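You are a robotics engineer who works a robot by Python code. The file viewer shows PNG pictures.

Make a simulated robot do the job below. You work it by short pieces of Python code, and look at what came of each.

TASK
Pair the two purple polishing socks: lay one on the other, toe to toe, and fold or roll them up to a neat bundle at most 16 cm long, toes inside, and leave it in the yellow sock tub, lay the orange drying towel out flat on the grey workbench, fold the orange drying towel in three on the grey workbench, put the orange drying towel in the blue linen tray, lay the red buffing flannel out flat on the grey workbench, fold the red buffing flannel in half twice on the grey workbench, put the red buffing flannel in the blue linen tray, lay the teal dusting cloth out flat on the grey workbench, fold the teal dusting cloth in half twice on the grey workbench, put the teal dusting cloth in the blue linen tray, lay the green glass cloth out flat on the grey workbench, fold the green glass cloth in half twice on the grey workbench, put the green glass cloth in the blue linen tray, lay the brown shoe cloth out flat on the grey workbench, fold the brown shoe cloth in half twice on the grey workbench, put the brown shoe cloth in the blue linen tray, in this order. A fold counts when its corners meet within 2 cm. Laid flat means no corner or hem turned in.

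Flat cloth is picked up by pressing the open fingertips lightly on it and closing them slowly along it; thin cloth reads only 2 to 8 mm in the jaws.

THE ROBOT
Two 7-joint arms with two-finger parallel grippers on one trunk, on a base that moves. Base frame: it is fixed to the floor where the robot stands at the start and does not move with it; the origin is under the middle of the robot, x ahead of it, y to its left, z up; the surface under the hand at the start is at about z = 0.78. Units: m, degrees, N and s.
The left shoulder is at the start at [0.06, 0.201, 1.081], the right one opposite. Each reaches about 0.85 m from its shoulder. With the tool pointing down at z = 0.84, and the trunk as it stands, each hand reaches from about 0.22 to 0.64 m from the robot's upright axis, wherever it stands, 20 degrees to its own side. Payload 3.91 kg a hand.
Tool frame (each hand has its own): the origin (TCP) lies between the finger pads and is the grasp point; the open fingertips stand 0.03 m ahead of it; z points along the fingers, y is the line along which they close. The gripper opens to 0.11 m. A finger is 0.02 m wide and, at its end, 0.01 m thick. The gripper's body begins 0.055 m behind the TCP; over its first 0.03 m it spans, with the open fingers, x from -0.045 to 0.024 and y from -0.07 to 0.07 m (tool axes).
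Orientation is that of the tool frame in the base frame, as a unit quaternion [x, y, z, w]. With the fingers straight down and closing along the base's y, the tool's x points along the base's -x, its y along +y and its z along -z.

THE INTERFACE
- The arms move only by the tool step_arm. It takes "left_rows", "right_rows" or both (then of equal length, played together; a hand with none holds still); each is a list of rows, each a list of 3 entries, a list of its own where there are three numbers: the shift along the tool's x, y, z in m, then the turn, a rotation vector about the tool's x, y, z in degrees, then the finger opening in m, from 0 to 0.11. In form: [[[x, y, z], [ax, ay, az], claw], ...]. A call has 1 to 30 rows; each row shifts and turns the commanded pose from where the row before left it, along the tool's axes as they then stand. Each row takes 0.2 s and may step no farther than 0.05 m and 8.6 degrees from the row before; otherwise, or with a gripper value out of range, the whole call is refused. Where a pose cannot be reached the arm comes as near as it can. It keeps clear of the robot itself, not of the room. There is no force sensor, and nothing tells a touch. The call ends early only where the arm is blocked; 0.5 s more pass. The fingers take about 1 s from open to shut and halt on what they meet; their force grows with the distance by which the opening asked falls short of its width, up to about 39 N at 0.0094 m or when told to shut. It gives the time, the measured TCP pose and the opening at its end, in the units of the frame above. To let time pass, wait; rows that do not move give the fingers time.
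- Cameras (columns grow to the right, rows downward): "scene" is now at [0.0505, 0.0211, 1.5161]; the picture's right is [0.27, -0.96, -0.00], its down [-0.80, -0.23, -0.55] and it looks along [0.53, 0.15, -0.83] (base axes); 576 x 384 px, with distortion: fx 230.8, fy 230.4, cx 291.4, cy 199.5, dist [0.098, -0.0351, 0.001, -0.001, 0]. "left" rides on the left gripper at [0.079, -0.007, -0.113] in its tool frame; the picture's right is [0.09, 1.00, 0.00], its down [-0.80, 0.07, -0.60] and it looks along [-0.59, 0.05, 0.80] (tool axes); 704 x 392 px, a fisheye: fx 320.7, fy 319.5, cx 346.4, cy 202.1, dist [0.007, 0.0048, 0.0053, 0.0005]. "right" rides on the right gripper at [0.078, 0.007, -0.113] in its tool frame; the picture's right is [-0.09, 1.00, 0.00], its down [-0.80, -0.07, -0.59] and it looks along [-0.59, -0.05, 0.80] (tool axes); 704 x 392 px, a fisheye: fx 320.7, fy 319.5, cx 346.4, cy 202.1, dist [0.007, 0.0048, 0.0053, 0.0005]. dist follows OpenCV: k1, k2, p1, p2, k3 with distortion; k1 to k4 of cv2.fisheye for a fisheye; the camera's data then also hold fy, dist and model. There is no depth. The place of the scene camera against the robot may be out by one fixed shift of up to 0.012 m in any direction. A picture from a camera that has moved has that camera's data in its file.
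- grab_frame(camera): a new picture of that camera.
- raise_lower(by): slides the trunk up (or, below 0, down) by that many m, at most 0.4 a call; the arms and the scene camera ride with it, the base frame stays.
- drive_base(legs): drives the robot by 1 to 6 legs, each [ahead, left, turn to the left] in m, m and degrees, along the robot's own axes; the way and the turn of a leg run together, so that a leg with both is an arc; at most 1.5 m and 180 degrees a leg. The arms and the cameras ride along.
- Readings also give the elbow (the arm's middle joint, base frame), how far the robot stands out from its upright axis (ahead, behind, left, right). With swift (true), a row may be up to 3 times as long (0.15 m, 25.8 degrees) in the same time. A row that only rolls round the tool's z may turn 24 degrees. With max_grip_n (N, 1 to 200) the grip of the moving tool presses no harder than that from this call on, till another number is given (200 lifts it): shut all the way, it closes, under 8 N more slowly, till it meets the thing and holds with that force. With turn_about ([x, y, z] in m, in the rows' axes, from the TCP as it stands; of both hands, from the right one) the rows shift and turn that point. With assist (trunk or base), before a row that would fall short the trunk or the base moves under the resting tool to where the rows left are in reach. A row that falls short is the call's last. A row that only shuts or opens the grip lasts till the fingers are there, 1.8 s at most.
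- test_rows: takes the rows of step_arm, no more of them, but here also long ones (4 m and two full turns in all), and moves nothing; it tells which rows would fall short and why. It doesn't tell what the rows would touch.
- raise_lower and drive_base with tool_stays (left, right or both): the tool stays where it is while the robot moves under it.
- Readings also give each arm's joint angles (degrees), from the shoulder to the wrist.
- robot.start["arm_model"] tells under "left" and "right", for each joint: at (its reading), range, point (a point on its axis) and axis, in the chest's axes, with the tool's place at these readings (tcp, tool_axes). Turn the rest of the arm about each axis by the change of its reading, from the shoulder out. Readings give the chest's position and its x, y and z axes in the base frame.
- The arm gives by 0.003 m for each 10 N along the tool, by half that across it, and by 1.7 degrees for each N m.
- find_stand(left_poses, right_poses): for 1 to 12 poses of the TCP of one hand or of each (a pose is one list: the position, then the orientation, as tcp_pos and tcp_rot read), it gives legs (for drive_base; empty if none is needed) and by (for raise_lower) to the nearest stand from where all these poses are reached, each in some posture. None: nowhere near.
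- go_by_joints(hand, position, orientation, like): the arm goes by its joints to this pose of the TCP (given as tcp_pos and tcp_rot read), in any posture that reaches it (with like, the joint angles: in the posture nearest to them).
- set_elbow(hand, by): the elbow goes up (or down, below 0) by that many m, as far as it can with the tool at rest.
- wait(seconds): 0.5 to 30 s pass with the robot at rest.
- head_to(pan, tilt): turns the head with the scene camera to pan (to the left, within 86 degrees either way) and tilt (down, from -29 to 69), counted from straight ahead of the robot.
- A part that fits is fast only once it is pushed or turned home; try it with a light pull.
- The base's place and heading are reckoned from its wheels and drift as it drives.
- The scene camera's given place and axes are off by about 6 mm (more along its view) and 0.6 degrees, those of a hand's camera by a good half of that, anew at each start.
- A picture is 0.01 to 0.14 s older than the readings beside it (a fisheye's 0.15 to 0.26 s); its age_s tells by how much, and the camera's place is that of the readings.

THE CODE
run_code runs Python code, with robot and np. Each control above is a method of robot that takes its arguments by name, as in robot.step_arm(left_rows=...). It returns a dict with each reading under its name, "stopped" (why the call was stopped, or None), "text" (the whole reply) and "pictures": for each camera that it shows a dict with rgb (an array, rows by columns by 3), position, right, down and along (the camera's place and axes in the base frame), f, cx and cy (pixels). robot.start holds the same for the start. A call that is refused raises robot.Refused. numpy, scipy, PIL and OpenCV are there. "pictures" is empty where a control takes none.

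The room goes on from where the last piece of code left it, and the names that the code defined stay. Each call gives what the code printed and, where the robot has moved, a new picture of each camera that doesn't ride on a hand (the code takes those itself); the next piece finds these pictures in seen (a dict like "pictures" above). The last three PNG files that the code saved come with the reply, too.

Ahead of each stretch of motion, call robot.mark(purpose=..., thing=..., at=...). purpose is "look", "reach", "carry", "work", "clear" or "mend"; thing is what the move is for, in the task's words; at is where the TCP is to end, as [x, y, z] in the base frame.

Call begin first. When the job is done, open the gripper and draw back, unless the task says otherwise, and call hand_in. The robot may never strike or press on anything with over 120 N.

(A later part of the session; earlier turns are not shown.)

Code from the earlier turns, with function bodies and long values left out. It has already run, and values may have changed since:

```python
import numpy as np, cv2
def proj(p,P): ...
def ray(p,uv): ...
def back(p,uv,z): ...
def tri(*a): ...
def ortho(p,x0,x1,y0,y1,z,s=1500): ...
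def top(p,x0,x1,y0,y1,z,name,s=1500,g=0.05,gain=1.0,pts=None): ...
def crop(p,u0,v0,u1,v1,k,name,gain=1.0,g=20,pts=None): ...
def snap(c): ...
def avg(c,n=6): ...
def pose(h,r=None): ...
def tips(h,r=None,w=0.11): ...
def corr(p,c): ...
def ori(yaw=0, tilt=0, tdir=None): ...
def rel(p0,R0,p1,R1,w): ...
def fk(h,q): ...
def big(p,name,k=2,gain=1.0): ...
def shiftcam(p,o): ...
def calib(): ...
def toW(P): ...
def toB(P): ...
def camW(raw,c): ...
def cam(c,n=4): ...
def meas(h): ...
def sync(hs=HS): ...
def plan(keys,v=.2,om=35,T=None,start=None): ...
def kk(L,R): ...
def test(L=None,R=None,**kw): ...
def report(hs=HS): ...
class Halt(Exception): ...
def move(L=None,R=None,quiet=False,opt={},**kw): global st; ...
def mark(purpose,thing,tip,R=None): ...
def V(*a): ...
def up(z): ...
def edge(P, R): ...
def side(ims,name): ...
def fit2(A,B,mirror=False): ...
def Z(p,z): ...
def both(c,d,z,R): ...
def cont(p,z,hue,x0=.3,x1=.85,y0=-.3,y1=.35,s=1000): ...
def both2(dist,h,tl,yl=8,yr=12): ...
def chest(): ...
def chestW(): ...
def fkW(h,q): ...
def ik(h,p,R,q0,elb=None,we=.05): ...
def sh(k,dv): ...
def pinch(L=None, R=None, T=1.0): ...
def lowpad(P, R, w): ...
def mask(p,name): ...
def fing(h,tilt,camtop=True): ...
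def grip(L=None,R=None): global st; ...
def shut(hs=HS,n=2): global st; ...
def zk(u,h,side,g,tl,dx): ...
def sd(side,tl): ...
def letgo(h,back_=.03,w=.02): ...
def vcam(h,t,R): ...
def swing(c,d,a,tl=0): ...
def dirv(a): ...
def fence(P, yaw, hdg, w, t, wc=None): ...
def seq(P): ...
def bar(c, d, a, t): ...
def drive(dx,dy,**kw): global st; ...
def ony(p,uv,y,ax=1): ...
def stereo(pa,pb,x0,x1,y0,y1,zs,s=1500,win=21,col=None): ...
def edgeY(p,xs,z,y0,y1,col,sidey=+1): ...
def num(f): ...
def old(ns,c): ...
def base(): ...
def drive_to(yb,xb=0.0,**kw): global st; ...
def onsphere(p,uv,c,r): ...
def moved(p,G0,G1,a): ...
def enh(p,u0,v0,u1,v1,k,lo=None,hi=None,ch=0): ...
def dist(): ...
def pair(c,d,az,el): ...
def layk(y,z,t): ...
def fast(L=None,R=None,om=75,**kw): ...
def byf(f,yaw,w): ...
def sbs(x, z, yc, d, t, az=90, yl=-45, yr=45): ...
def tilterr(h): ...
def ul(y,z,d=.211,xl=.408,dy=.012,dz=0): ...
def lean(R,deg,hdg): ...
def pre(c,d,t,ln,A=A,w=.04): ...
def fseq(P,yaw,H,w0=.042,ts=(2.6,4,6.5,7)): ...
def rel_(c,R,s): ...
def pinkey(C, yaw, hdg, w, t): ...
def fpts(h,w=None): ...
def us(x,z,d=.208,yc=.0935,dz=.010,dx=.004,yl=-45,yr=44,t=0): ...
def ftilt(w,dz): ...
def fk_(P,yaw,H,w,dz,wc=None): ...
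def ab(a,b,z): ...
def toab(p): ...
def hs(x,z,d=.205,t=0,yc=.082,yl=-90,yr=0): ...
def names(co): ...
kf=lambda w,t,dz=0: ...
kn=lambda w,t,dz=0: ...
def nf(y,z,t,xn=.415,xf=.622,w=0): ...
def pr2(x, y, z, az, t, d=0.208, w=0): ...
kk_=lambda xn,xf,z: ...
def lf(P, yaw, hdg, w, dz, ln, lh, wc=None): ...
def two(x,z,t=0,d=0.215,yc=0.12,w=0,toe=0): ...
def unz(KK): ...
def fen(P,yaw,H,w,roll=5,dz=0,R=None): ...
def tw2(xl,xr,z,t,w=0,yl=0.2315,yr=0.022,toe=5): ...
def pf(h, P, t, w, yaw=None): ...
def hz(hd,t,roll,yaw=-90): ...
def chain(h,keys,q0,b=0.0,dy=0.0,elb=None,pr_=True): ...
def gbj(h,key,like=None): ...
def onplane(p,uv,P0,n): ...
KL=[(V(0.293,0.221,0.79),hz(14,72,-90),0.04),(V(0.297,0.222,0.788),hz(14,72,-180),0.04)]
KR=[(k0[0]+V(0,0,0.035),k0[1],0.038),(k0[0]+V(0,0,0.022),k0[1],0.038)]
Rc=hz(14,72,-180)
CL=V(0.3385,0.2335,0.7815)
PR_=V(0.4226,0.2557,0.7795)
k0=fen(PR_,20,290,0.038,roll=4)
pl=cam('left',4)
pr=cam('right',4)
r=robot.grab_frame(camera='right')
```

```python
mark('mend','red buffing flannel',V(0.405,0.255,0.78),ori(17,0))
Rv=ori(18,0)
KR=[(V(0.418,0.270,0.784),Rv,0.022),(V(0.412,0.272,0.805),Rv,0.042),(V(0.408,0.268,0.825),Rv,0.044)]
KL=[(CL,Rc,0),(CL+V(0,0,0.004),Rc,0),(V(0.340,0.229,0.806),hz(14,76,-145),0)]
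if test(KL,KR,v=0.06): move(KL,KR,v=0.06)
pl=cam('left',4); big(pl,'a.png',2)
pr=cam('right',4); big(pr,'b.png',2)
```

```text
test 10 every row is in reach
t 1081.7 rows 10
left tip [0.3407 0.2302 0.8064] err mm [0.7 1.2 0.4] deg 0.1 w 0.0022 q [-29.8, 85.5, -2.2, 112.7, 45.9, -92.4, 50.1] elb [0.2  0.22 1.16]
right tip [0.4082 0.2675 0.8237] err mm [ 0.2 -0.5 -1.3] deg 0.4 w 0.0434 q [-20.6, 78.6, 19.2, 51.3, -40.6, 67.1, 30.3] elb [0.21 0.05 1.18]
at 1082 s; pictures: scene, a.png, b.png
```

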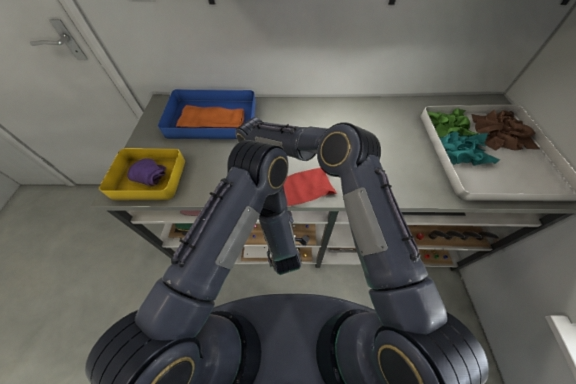

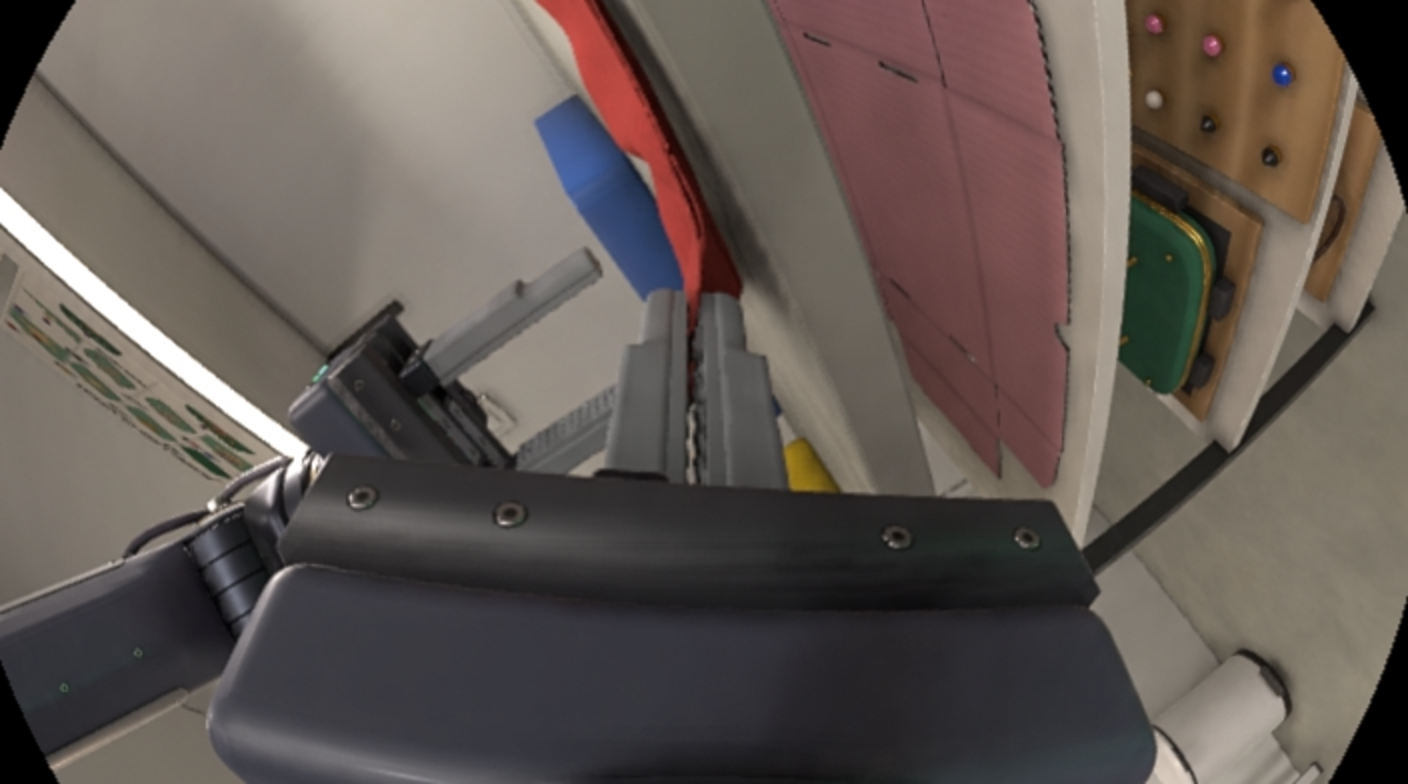

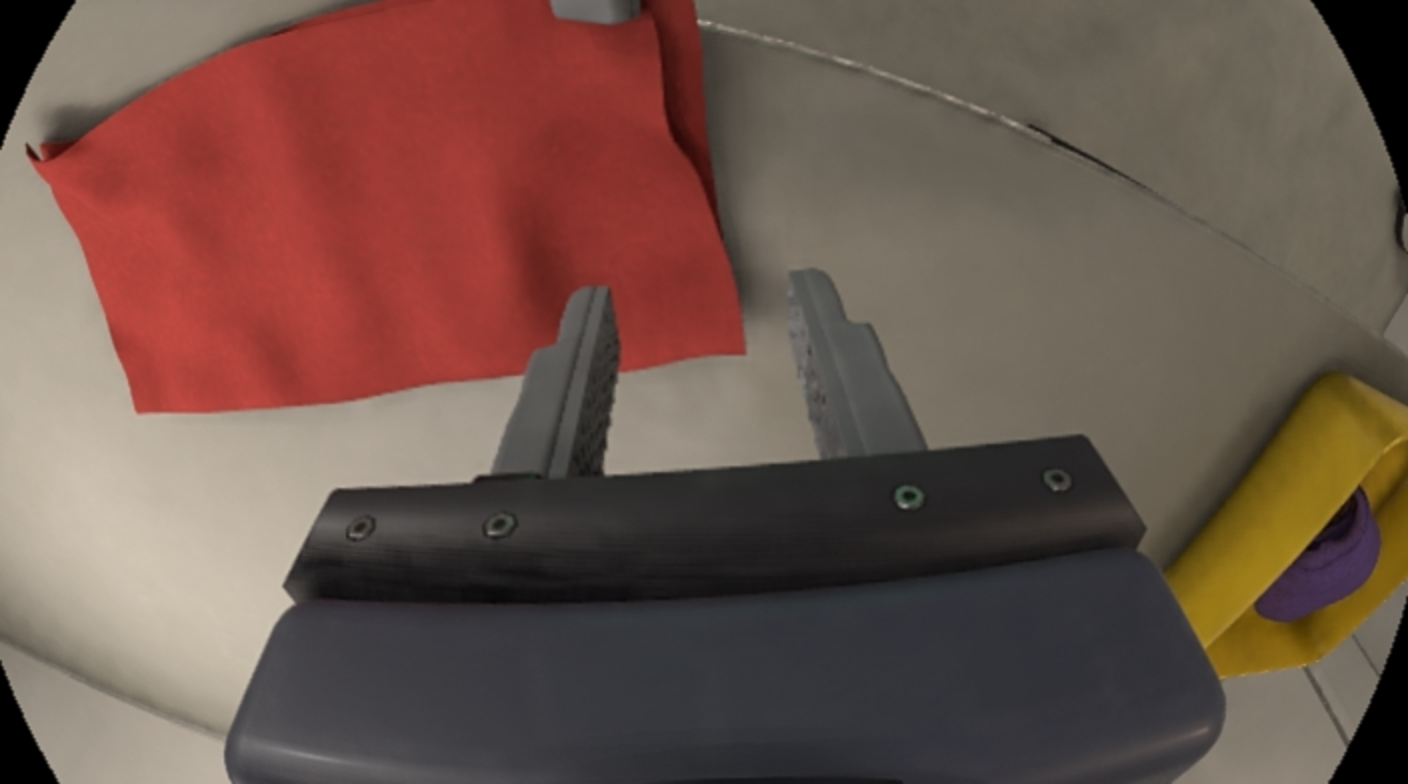

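```python
KL=[(V(0.3455,0.2064,0.843),hz(15,82,-100),0)]
KR=[(V(0.412,0.252,0.845),Rv,0.05)]
mark('work','red buffing flannel',V(0.40,0.02,0.80),hz(14,72,-35))
if test(KL,KR,v=0.06): move(KL,KR,v=0.06)
pl=cam('left',4); big(pl,'a.png',2)
pr=cam('right',4); big(pr,'b.png',2)
```

```text
test 8 every row is in reach
t 1083.9 rows 8
left tip [0.3459 0.2061 0.8429] err mm [ 0.4 -0.3 -0.1] deg 0.3 w 0.0022 q [-42.7, 84.7, -8.4, 110.4, 56.8, -88.5, 8.1] elb [0.15 0.17 1.19]
right tip [0.4125 0.2499 0.8437] err mm [ 0.5 -2.1 -1.3] deg 0.4 w 0.0518 q [-19.3, 75.4, 19.3, 53.3, -40.0, 68.2, 29.1] elb [0.21 0.04 1.2 ]
at 1084 s; pictures: scene, a.png, b.png
```

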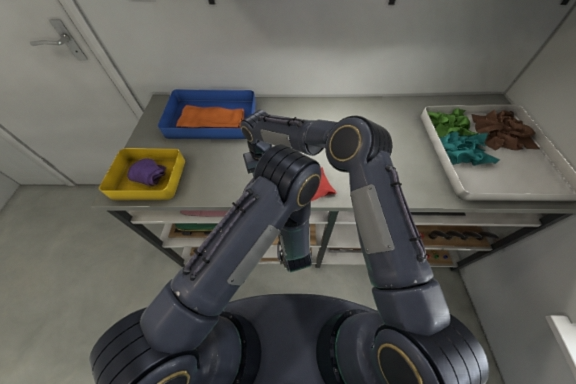

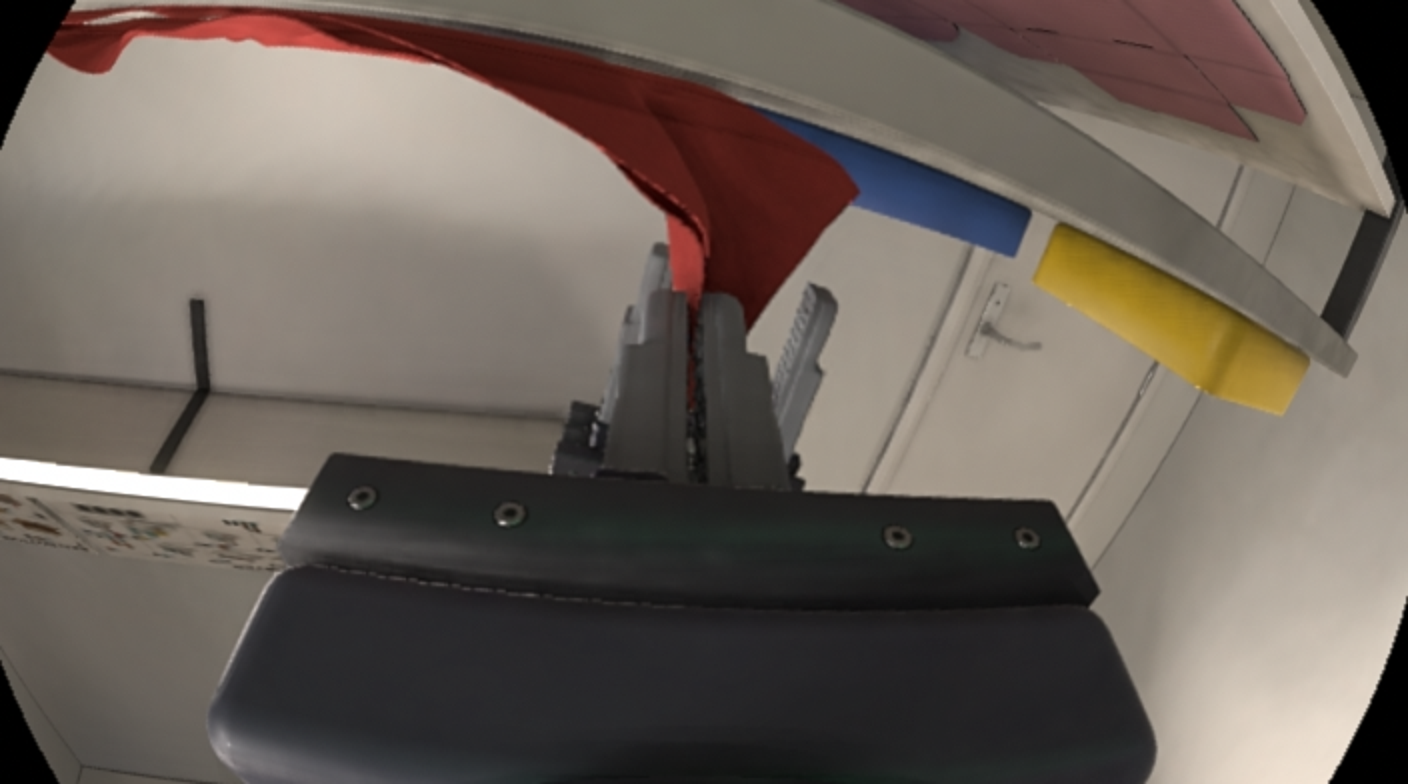

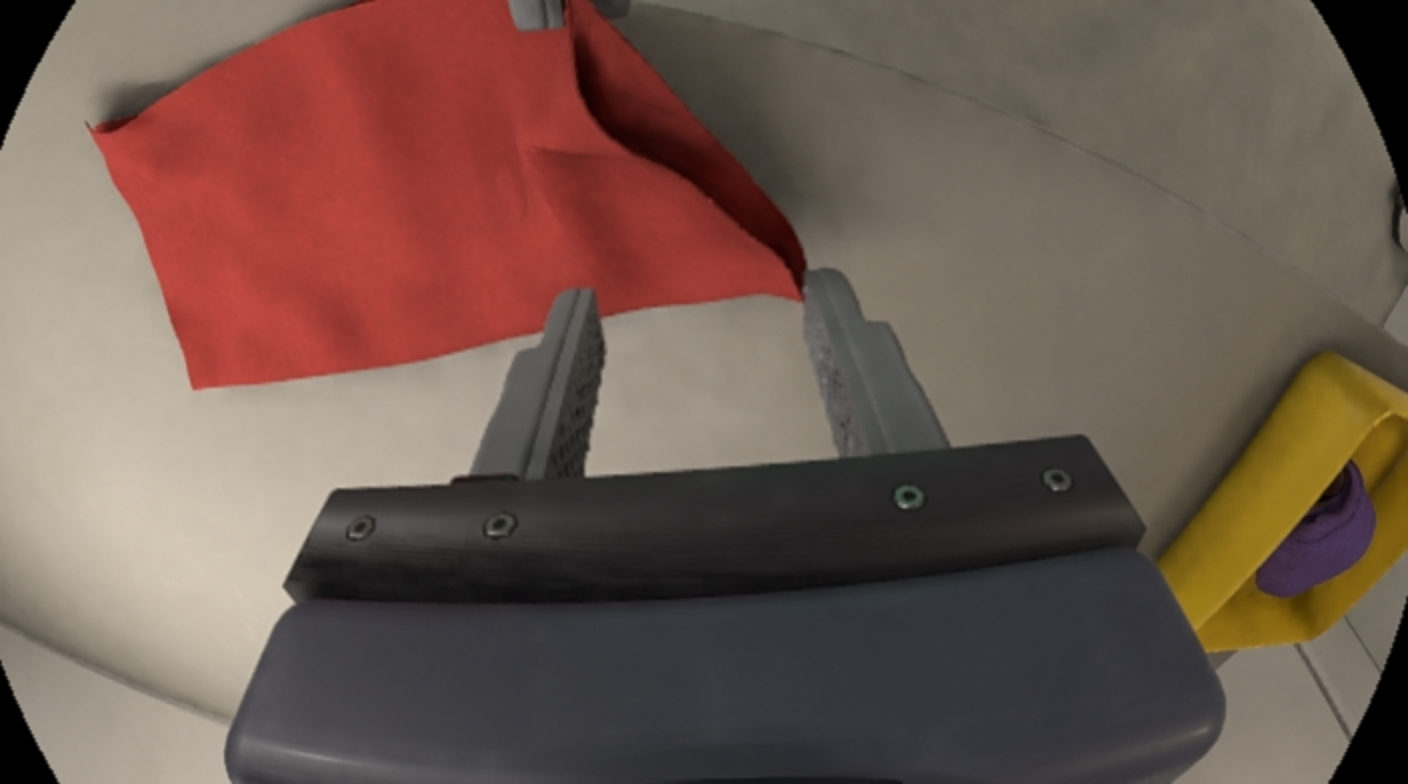

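```python
E_=tri((pl,(429.5,96)),(pr,(401,150))); print(E_)
for uv in [(410,118),(390,143),(376,162)]:
    print(uv,[ (np.round(onplane(pl,uv,V(x,0,0),V(1,0,0)),3),np.round(proj(pr,onplane(pl,uv,V(x,0,0),V(1,0,0))))) for x in [0.36,0.38,0.40,0.42]])
crop(pr,240,0,460,200,5,'a.png',gain=1.4)
print(back(pr,(96,194),0.79),back(pr,(44,62),0.783))
```

```text
(array([0.4222, 0.2901, 0.8042]), [0.0023, 0.0023])
(410, 118) [(array([0.36 , 0.243, 0.815]), array([357.,  40.])), (array([0.38 , 0.256, 0.818]), array([371.,  81.])), (array([0.4  , 0.268, 0.822]), array([384., 121.])), (array([0.42 , 0.281, 0.826]), array([396., 159.]))]
(390, 143) [(array([0.36 , 0.236, 0.832]), array([343.,  41.])), (array([0.38 , 0.247, 0.838]), array([358.,  87.])), (array([0.4  , 0.259, 0.844]), array([372., 133.])), (array([0.42 , 0.271, 0.85 ]), array([384., 177.]))]
(376, 162) [(array([0.36 , 0.231, 0.845]), array([332.,  43.])), (array([0.38 , 0.242, 0.853]), array([347.,  94.])), (array([0.4  , 0.253, 0.86 ]), array([361., 145.])), (array([0.42 , 0.264, 0.868]), array([375., 195.]))]
[0.5231 0.033  0.79  ] [ 0.3998 -0.0091  0.783 ]
at 1084 s; pictures: a.png
```

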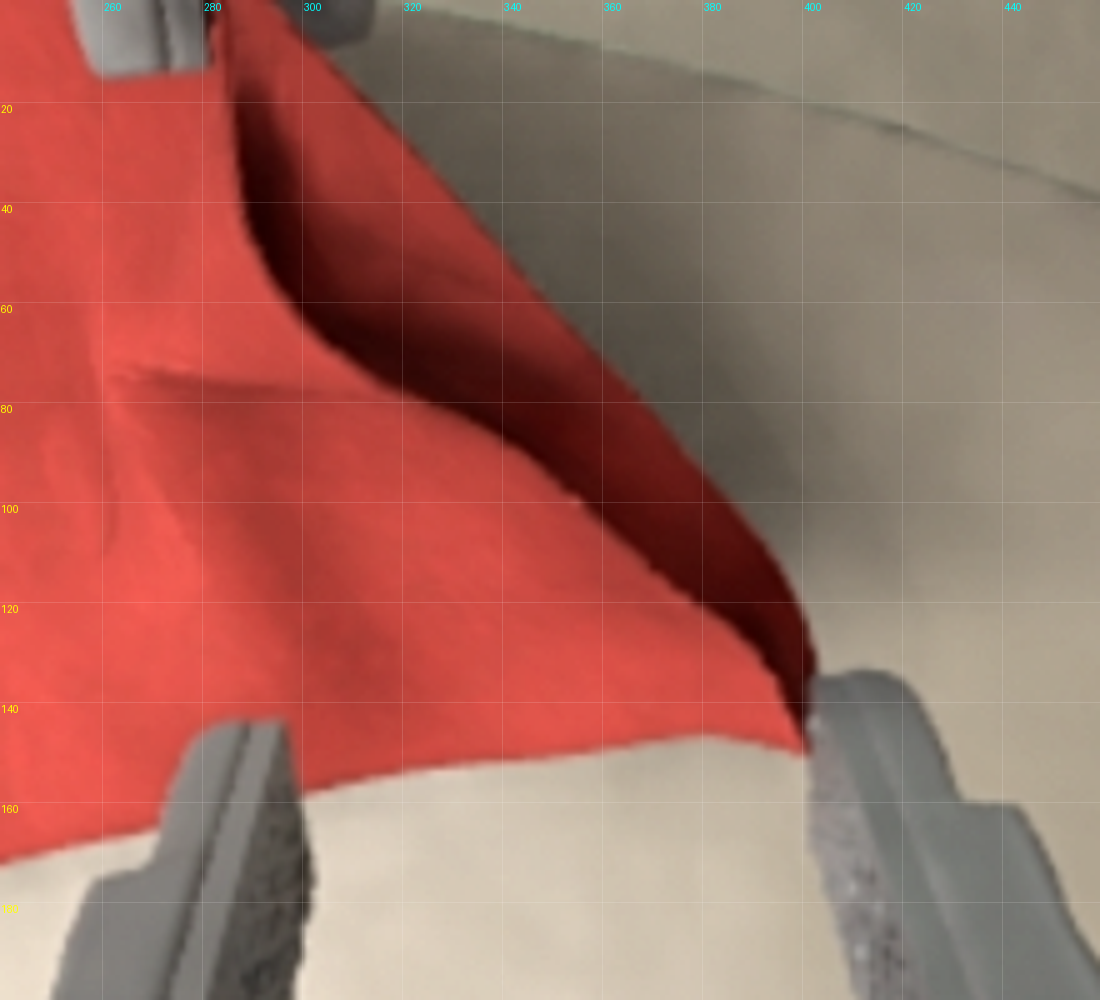

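```python
PR_=V(0.419,0.2505,0.778)
k0=fen(PR_,25,295,0.048,roll=0)
move(None,[(k0[0]+V(-0.003,0.006,0.035),k0[1],0.052),(k0[0]+V(0,0.002,0.012),k0[1],0.05),k0],v=0.07)
pl=cam('left',4); crop(pl,280,20,480,200,5,'a.png',gain=1.5)
pr=cam('right',4); crop(pr,240,0,460,220,5,'b.png',gain=1.4)
```

```text
t 1086.0 rows 7
right tip [0.4102 0.2703 0.7822] err mm [ 1.4 -2.   4.2] deg 0.6 w 0.048 q [-20.3, 84.1, 18.2, 48.1, -41.8, 64.6, 23.2] elb [0.22 0.07 1.16]
at 1086 s; pictures: scene, a.png, b.png
```

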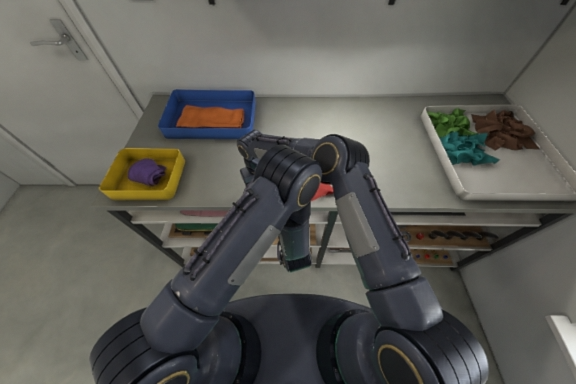

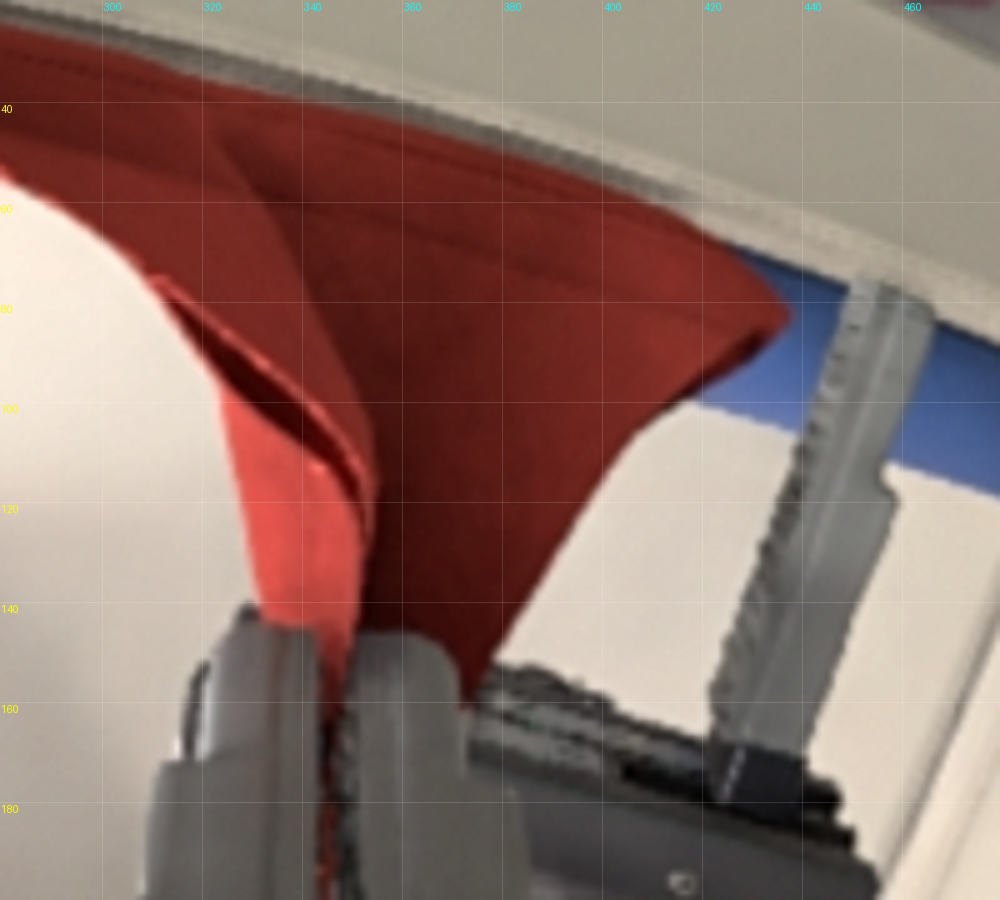

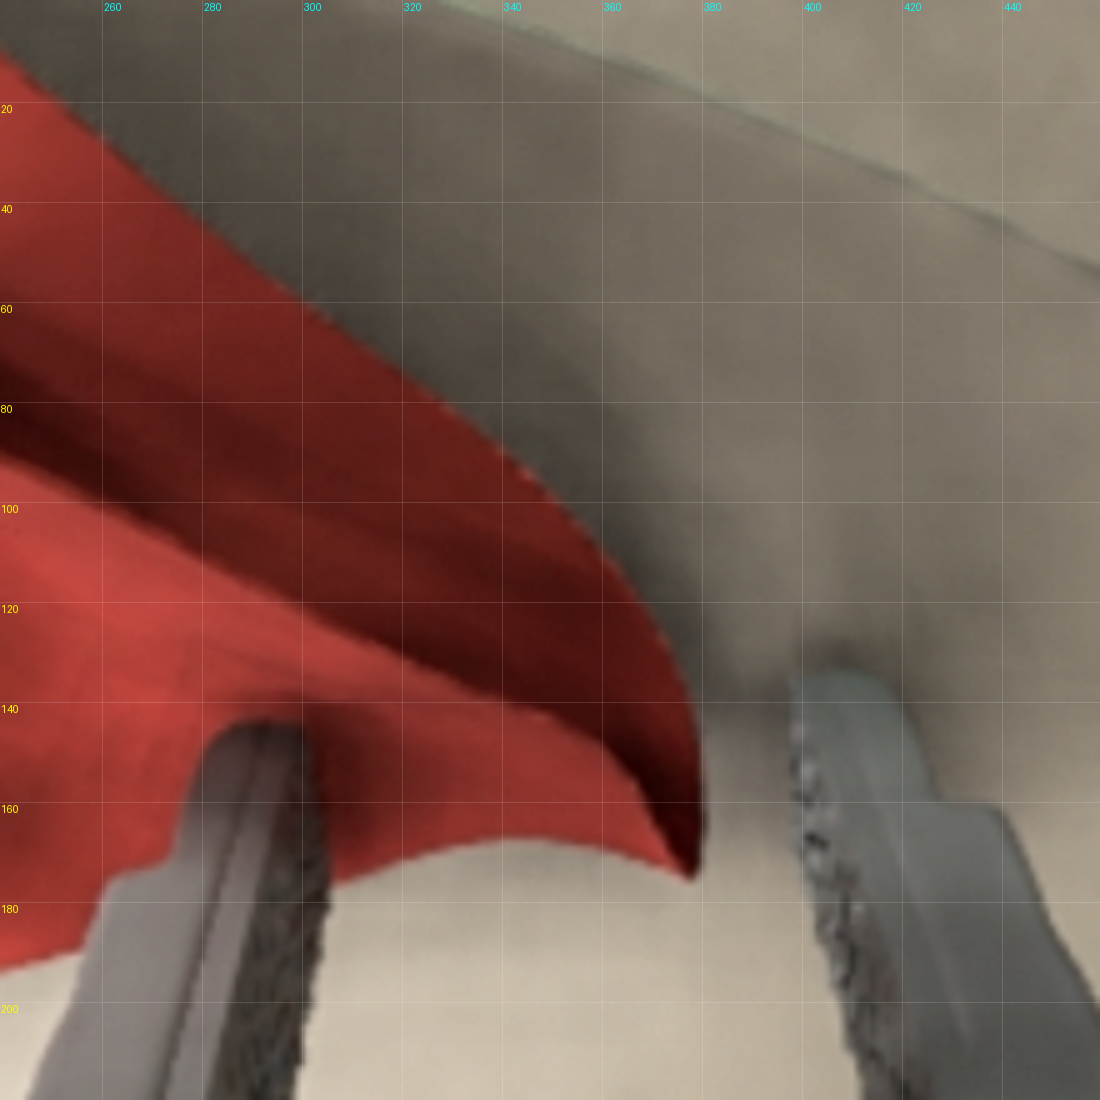

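```python
move(None,[fen(PR_,25,295,0.032,roll=0),fen(PR_,25,295,0.016,roll=0)],T=[0.5,0.5])
pl=cam('left',4); crop(pl,280,20,480,200,5,'a.png',gain=1.5)
pr=cam('right',4); crop(pr,240,20,460,230,5,'b.png',gain=1.6)
```

```text
t 1087.6 rows 7
right tip [0.4169 0.2585 0.7816] err mm [1.3 0.7 3.6] deg 0.5 w 0.0162 q [-18.9, 83.0, 18.0, 49.4, -41.9, 63.8, 22.1] elb [0.22 0.06 1.15]
at 1088 s; pictures: scene, a.png, b.png
```

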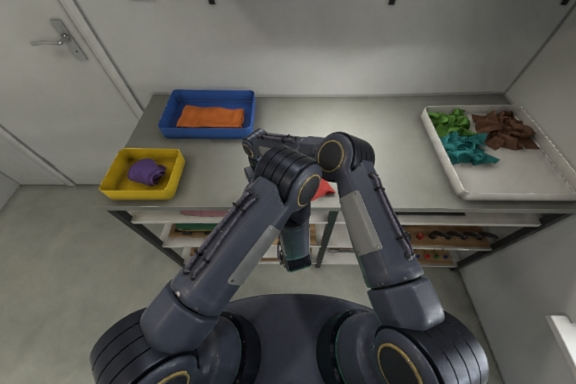

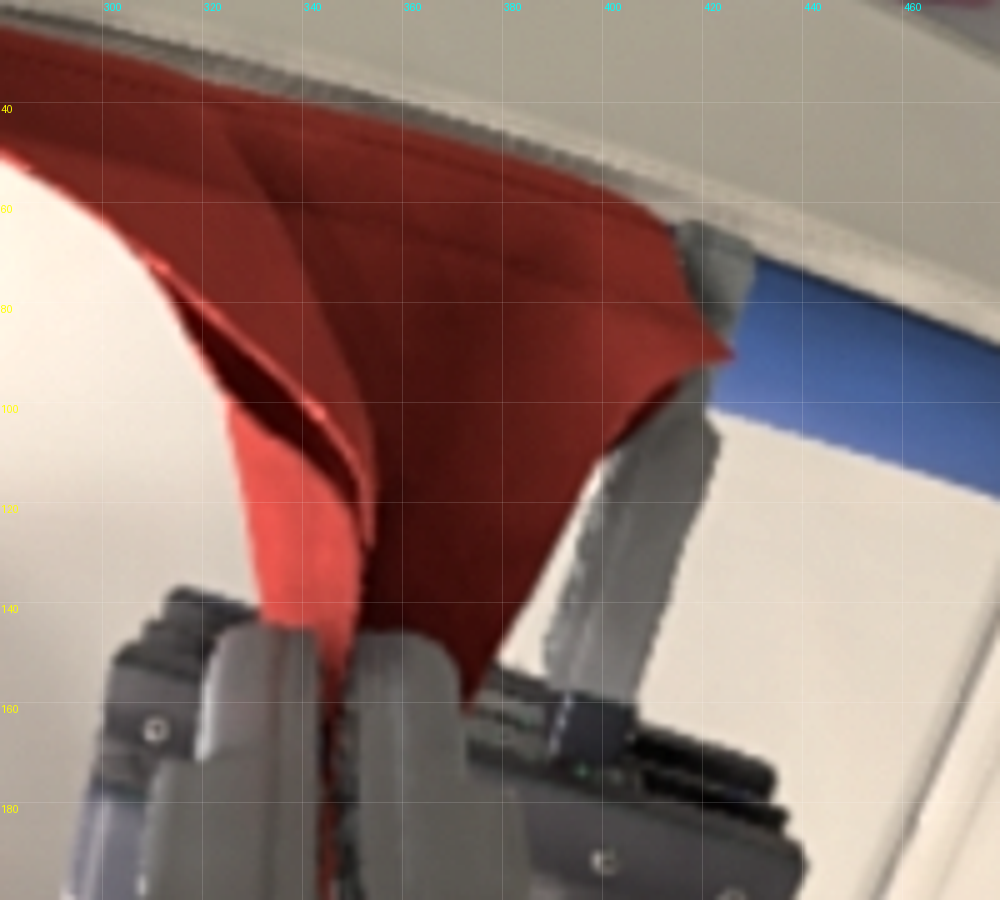

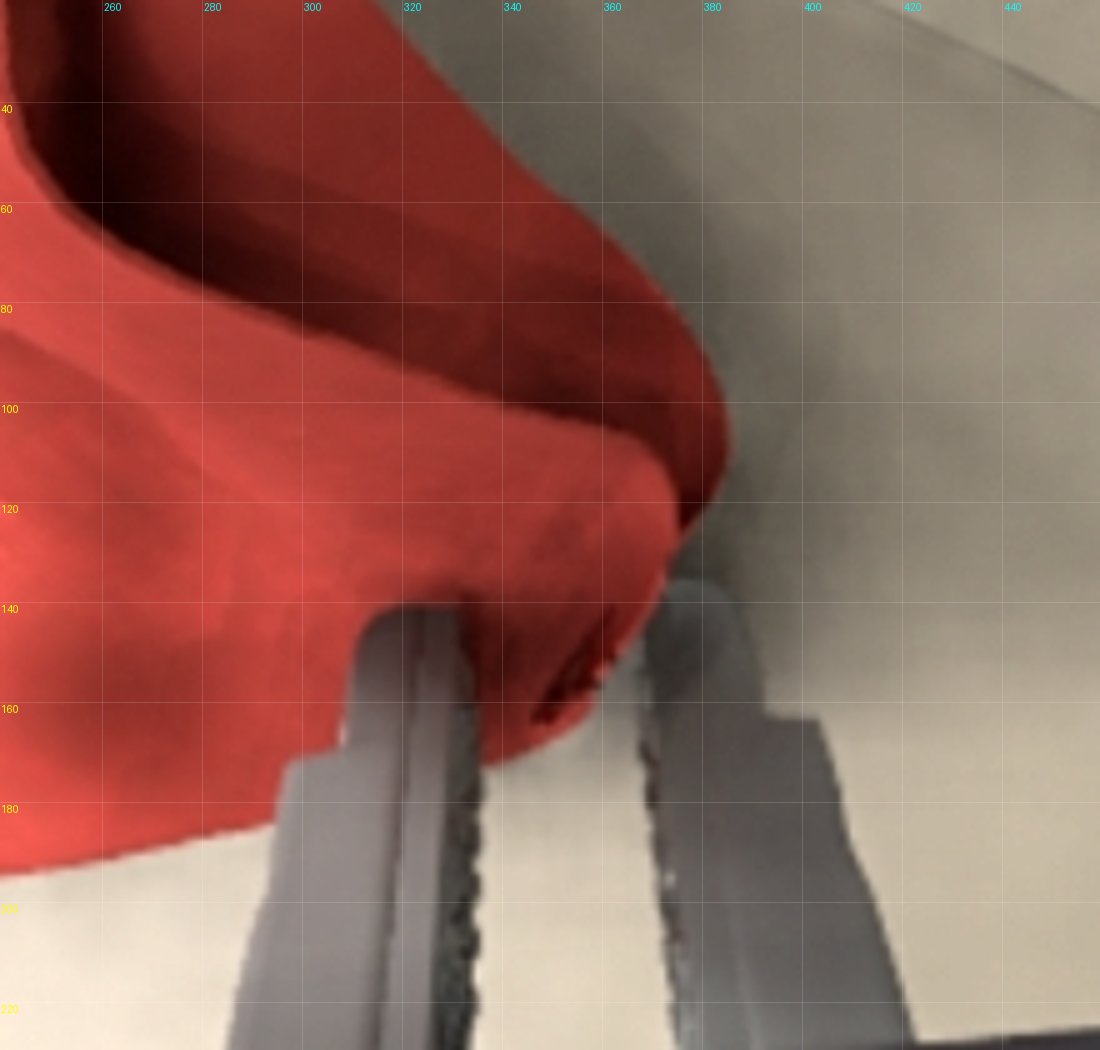

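```python
P2=V(0.403,0.2405,0.787)
k1=fen(PR_,25,295,0.05,roll=0); k2=fen(P2,32,302,0.052,roll=0)
K=[(k1[0]+V(0,0,0.003),k1[1],0.05),(k1[0]+V(-0.004,0,0.035),k1[1],0.052),(k2[0]+V(0,0.002,0.032),k2[1],0.052),k2]
if test(None,K,v=0.07): move(None,K,v=0.07)
pl=cam('left',4); crop(pl,280,20,480,200,5,'a.png',gain=1.5)
pr=cam('right',4); crop(pr,220,20,460,230,5,'b.png',gain=1.6)
```

```text
test 9 every row is in reach
t 1089.8 rows 9
right tip [0.3891 0.2606 0.7863] err mm [-0.1 -1.9 -0.7] deg 0.5 w 0.0515 q [-18.7, 79.5, 19.6, 57.5, -43.9, 61.8, 19.8] elb [0.22 0.05 1.17]
at 1090 s; pictures: scene, a.png, b.png
```

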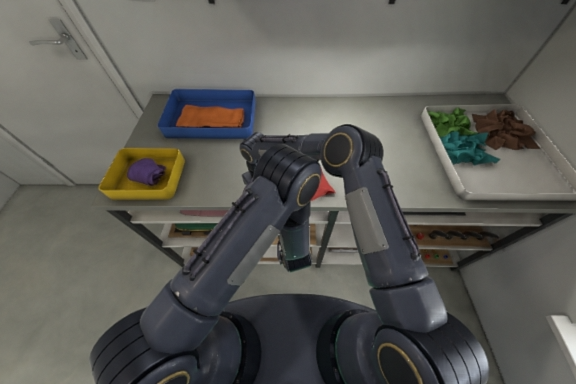

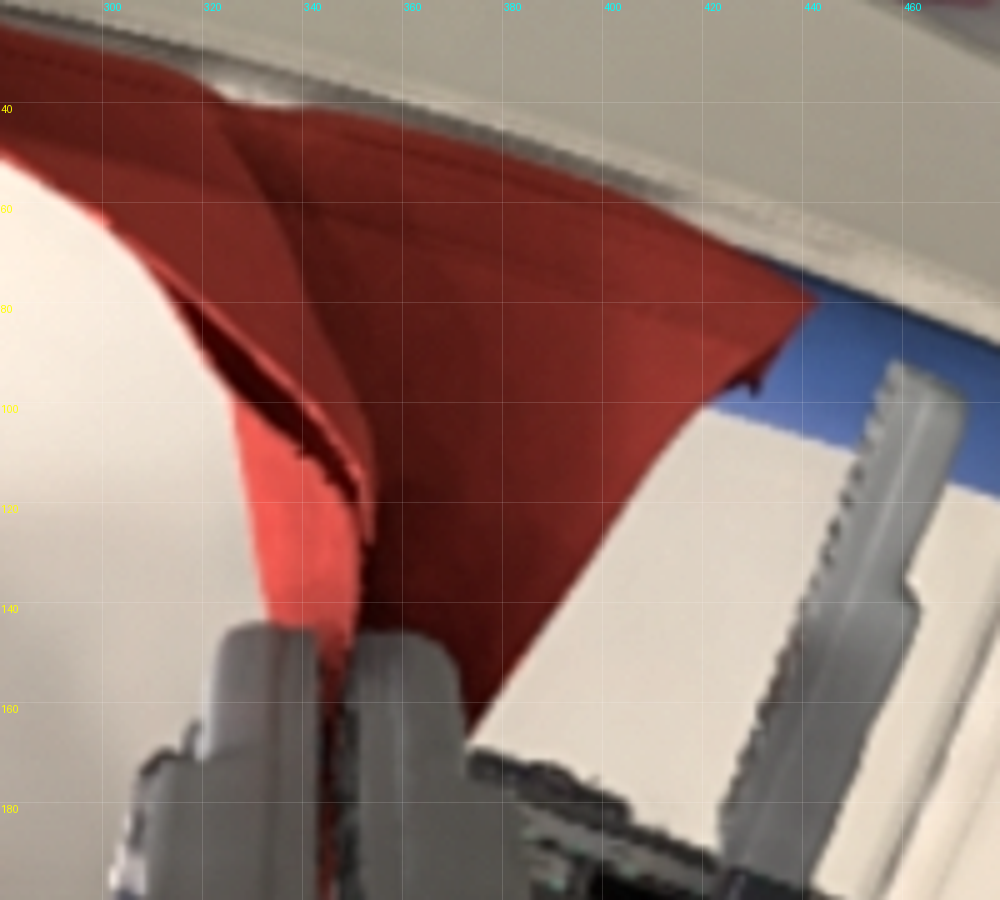

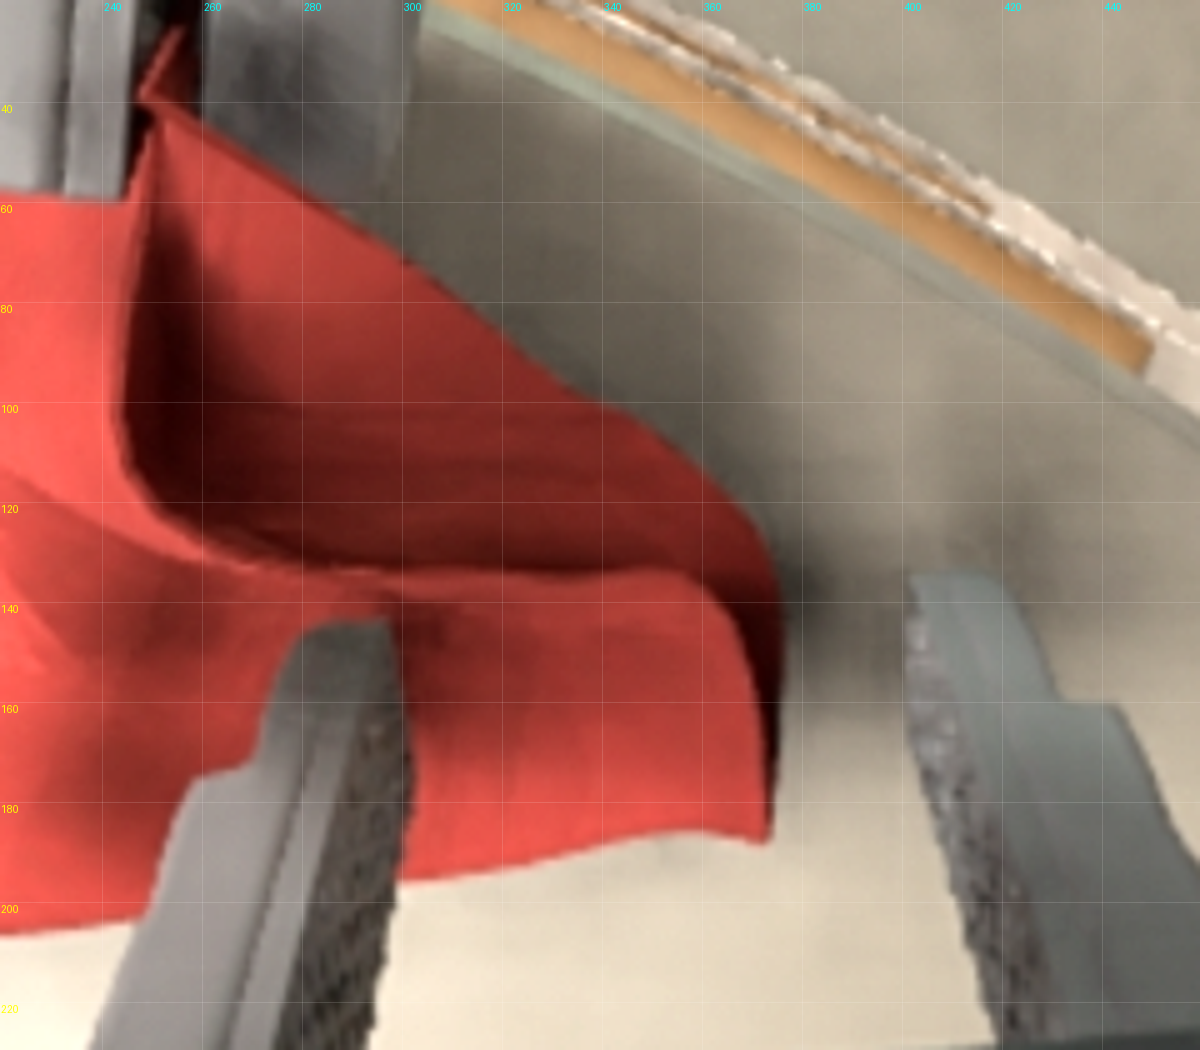

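```python
KR=[(k2[0]+V(0,0.003,0.02),k2[1],0.052),(V(0.402,0.268,0.826),ori(24,0),0.05)]
KL=[(V(0.3455,0.208,0.84),hz(15,82,-103),0),(V(0.345,0.226,0.815),hz(15,78,-135),0)]
if test(KL,KR,v=0.06): move(KL,KR,v=0.06)
pl=cam('left',4); big(pl,'a.png',2)
pr=cam('right',4); big(pr,'b.png',2)
top(pr,0.33,0.54,-0.03,0.33,0.786,'c.png',s=3000,g=0.02,gain=1.3)
```

```text
test 8 every row is in reach
t 1092.4 rows 8
left tip [0.3434 0.2255 0.8166] err mm [-1.6 -0.5  1.6] deg 0.1 w 0.0022 q [-33.3, 85.3, -3.8, 111.5, 49.5, -91.7, 40.9] elb [0.18 0.21 1.16]
right tip [0.4024 0.2678 0.8249] err mm [ 0.4 -0.2 -1.1] deg 0.3 w 0.0505 q [-20.6, 77.7, 19.3, 53.1, -40.7, 66.8, 24.8] elb [0.21 0.05 1.18]
at 1092 s; pictures: scene, a.png, b.png, c.png
```

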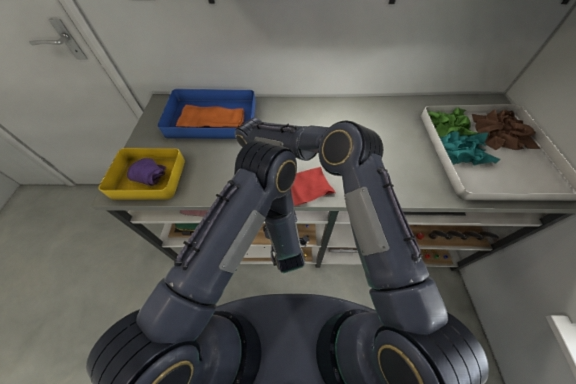

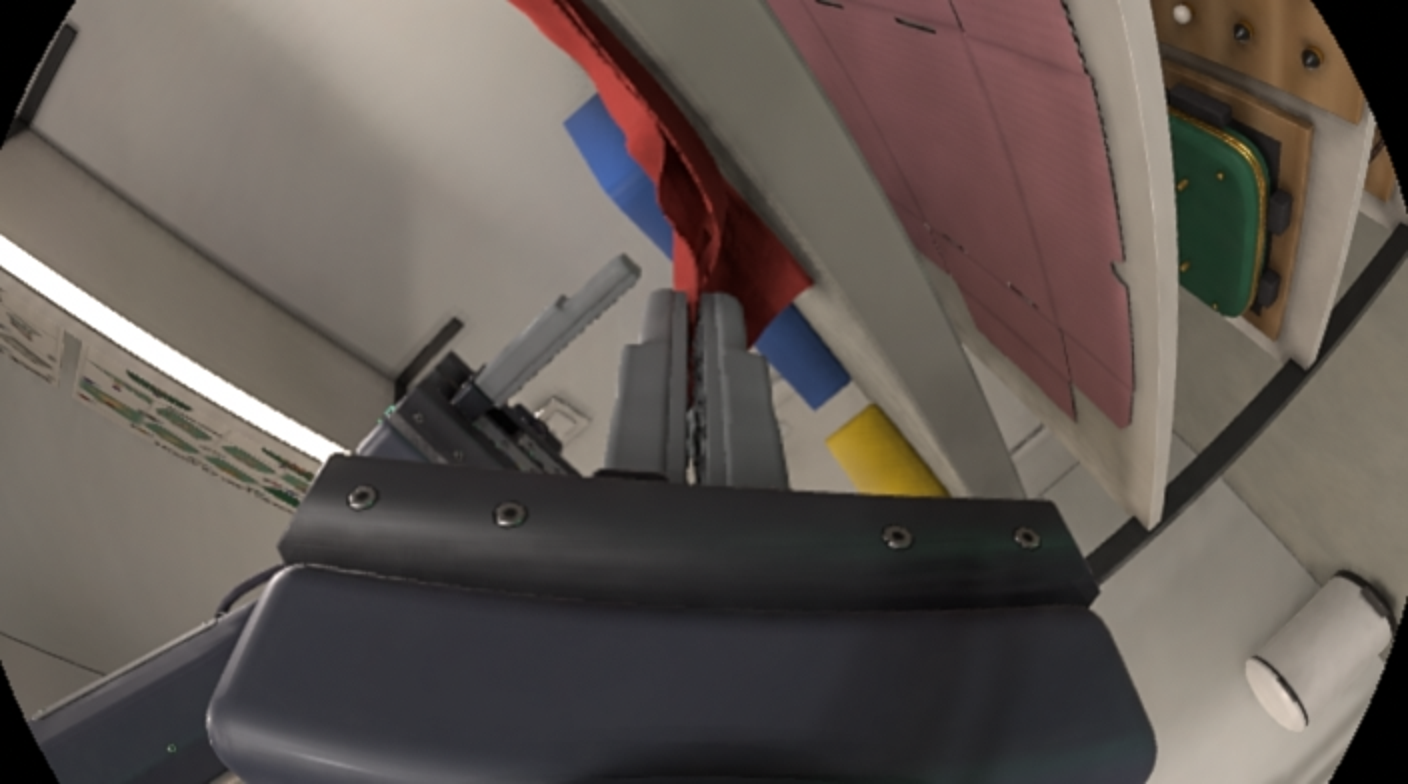

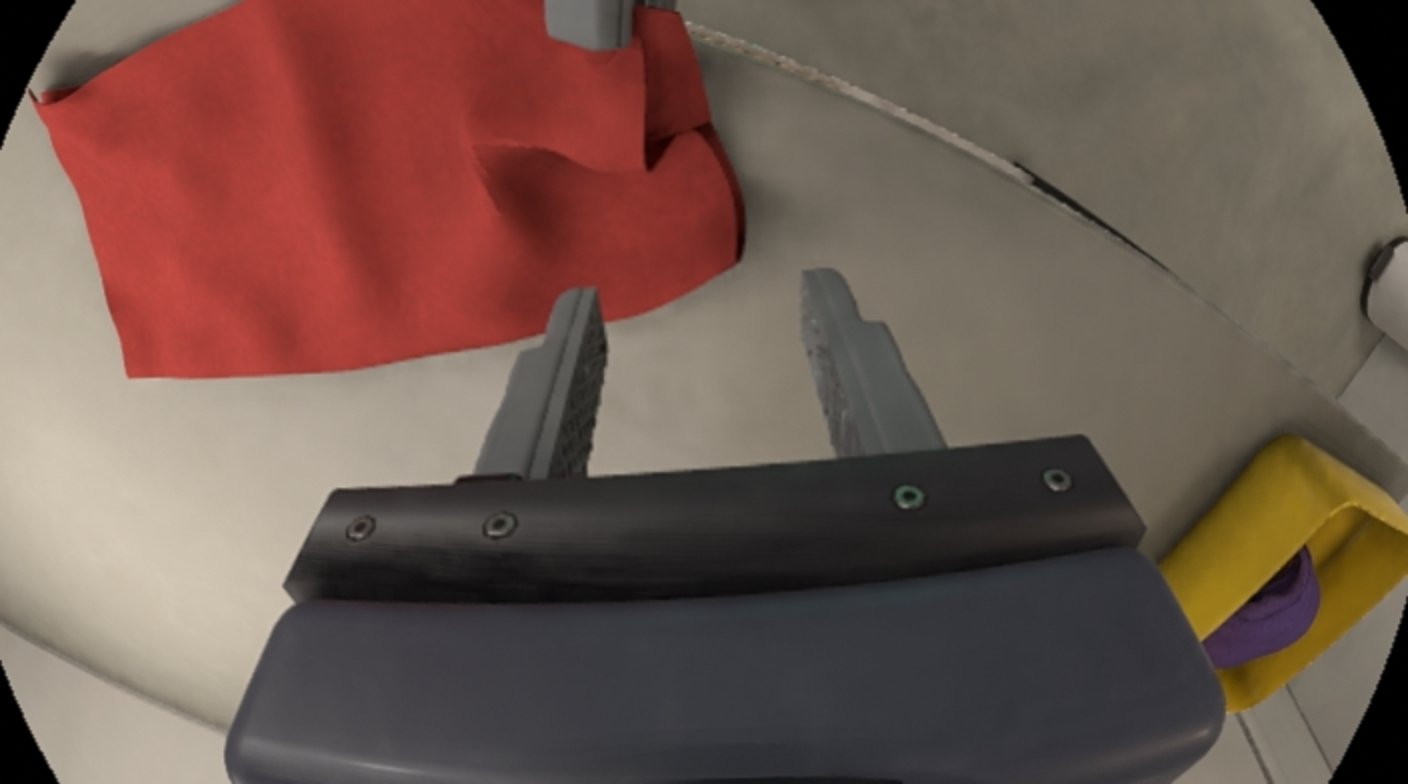

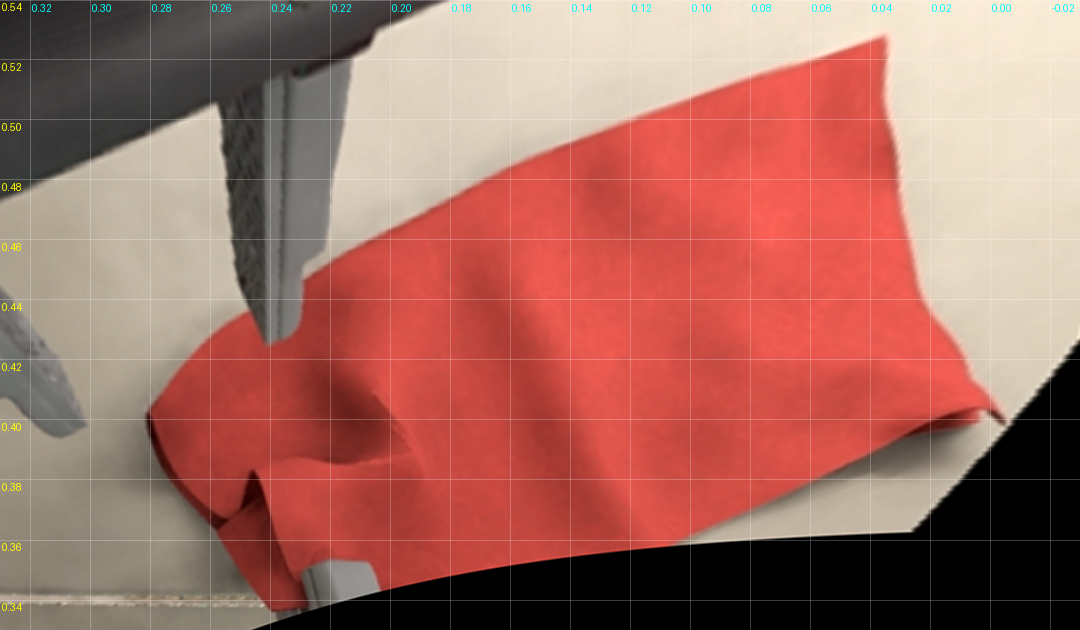

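```python
mark('mend','red buffing flannel',V(0.43,0.27,0.78),ori(19,0))
Pa=V(0.4025,0.2425,0.7785); Pb=V(0.4335,0.2585,0.7785)
ka=fen(Pa,38,308,0.044,roll=1.5); kb=fen(Pb,19,289,0.044,roll=1.5)
KL=[(V(0.342,0.230,0.802),hz(14,75,-155),0),(V(0.340,0.232,0.795),hz(14,74,-162),0)]
KR=[(ka[0]+V(0,0,0.025),ka[1],0.044),ka]
if test(KL+[KL[-1]],KR+[kb],v=0.06):
    move(KL,KR,v=0.06,quiet=True); move(None,[kb],v=0.05,om=25)
pl=cam('left',4); big(pl,'a.png',2)
pr=cam('right',4); big(pr,'b.png',2)
```

```text
test 10 every row is in reach
t 1096.1 rows 6
right tip [0.425  0.2778 0.7803] err mm [-1.3 -1.5  2.4] deg 0.8 w 0.0438 q [-21.7, 87.8, 18.4, 39.5, -41.3, 69.2, 25.7] elb [0.22 0.08 1.13]
at 1096 s; pictures: scene, a.png, b.png
```

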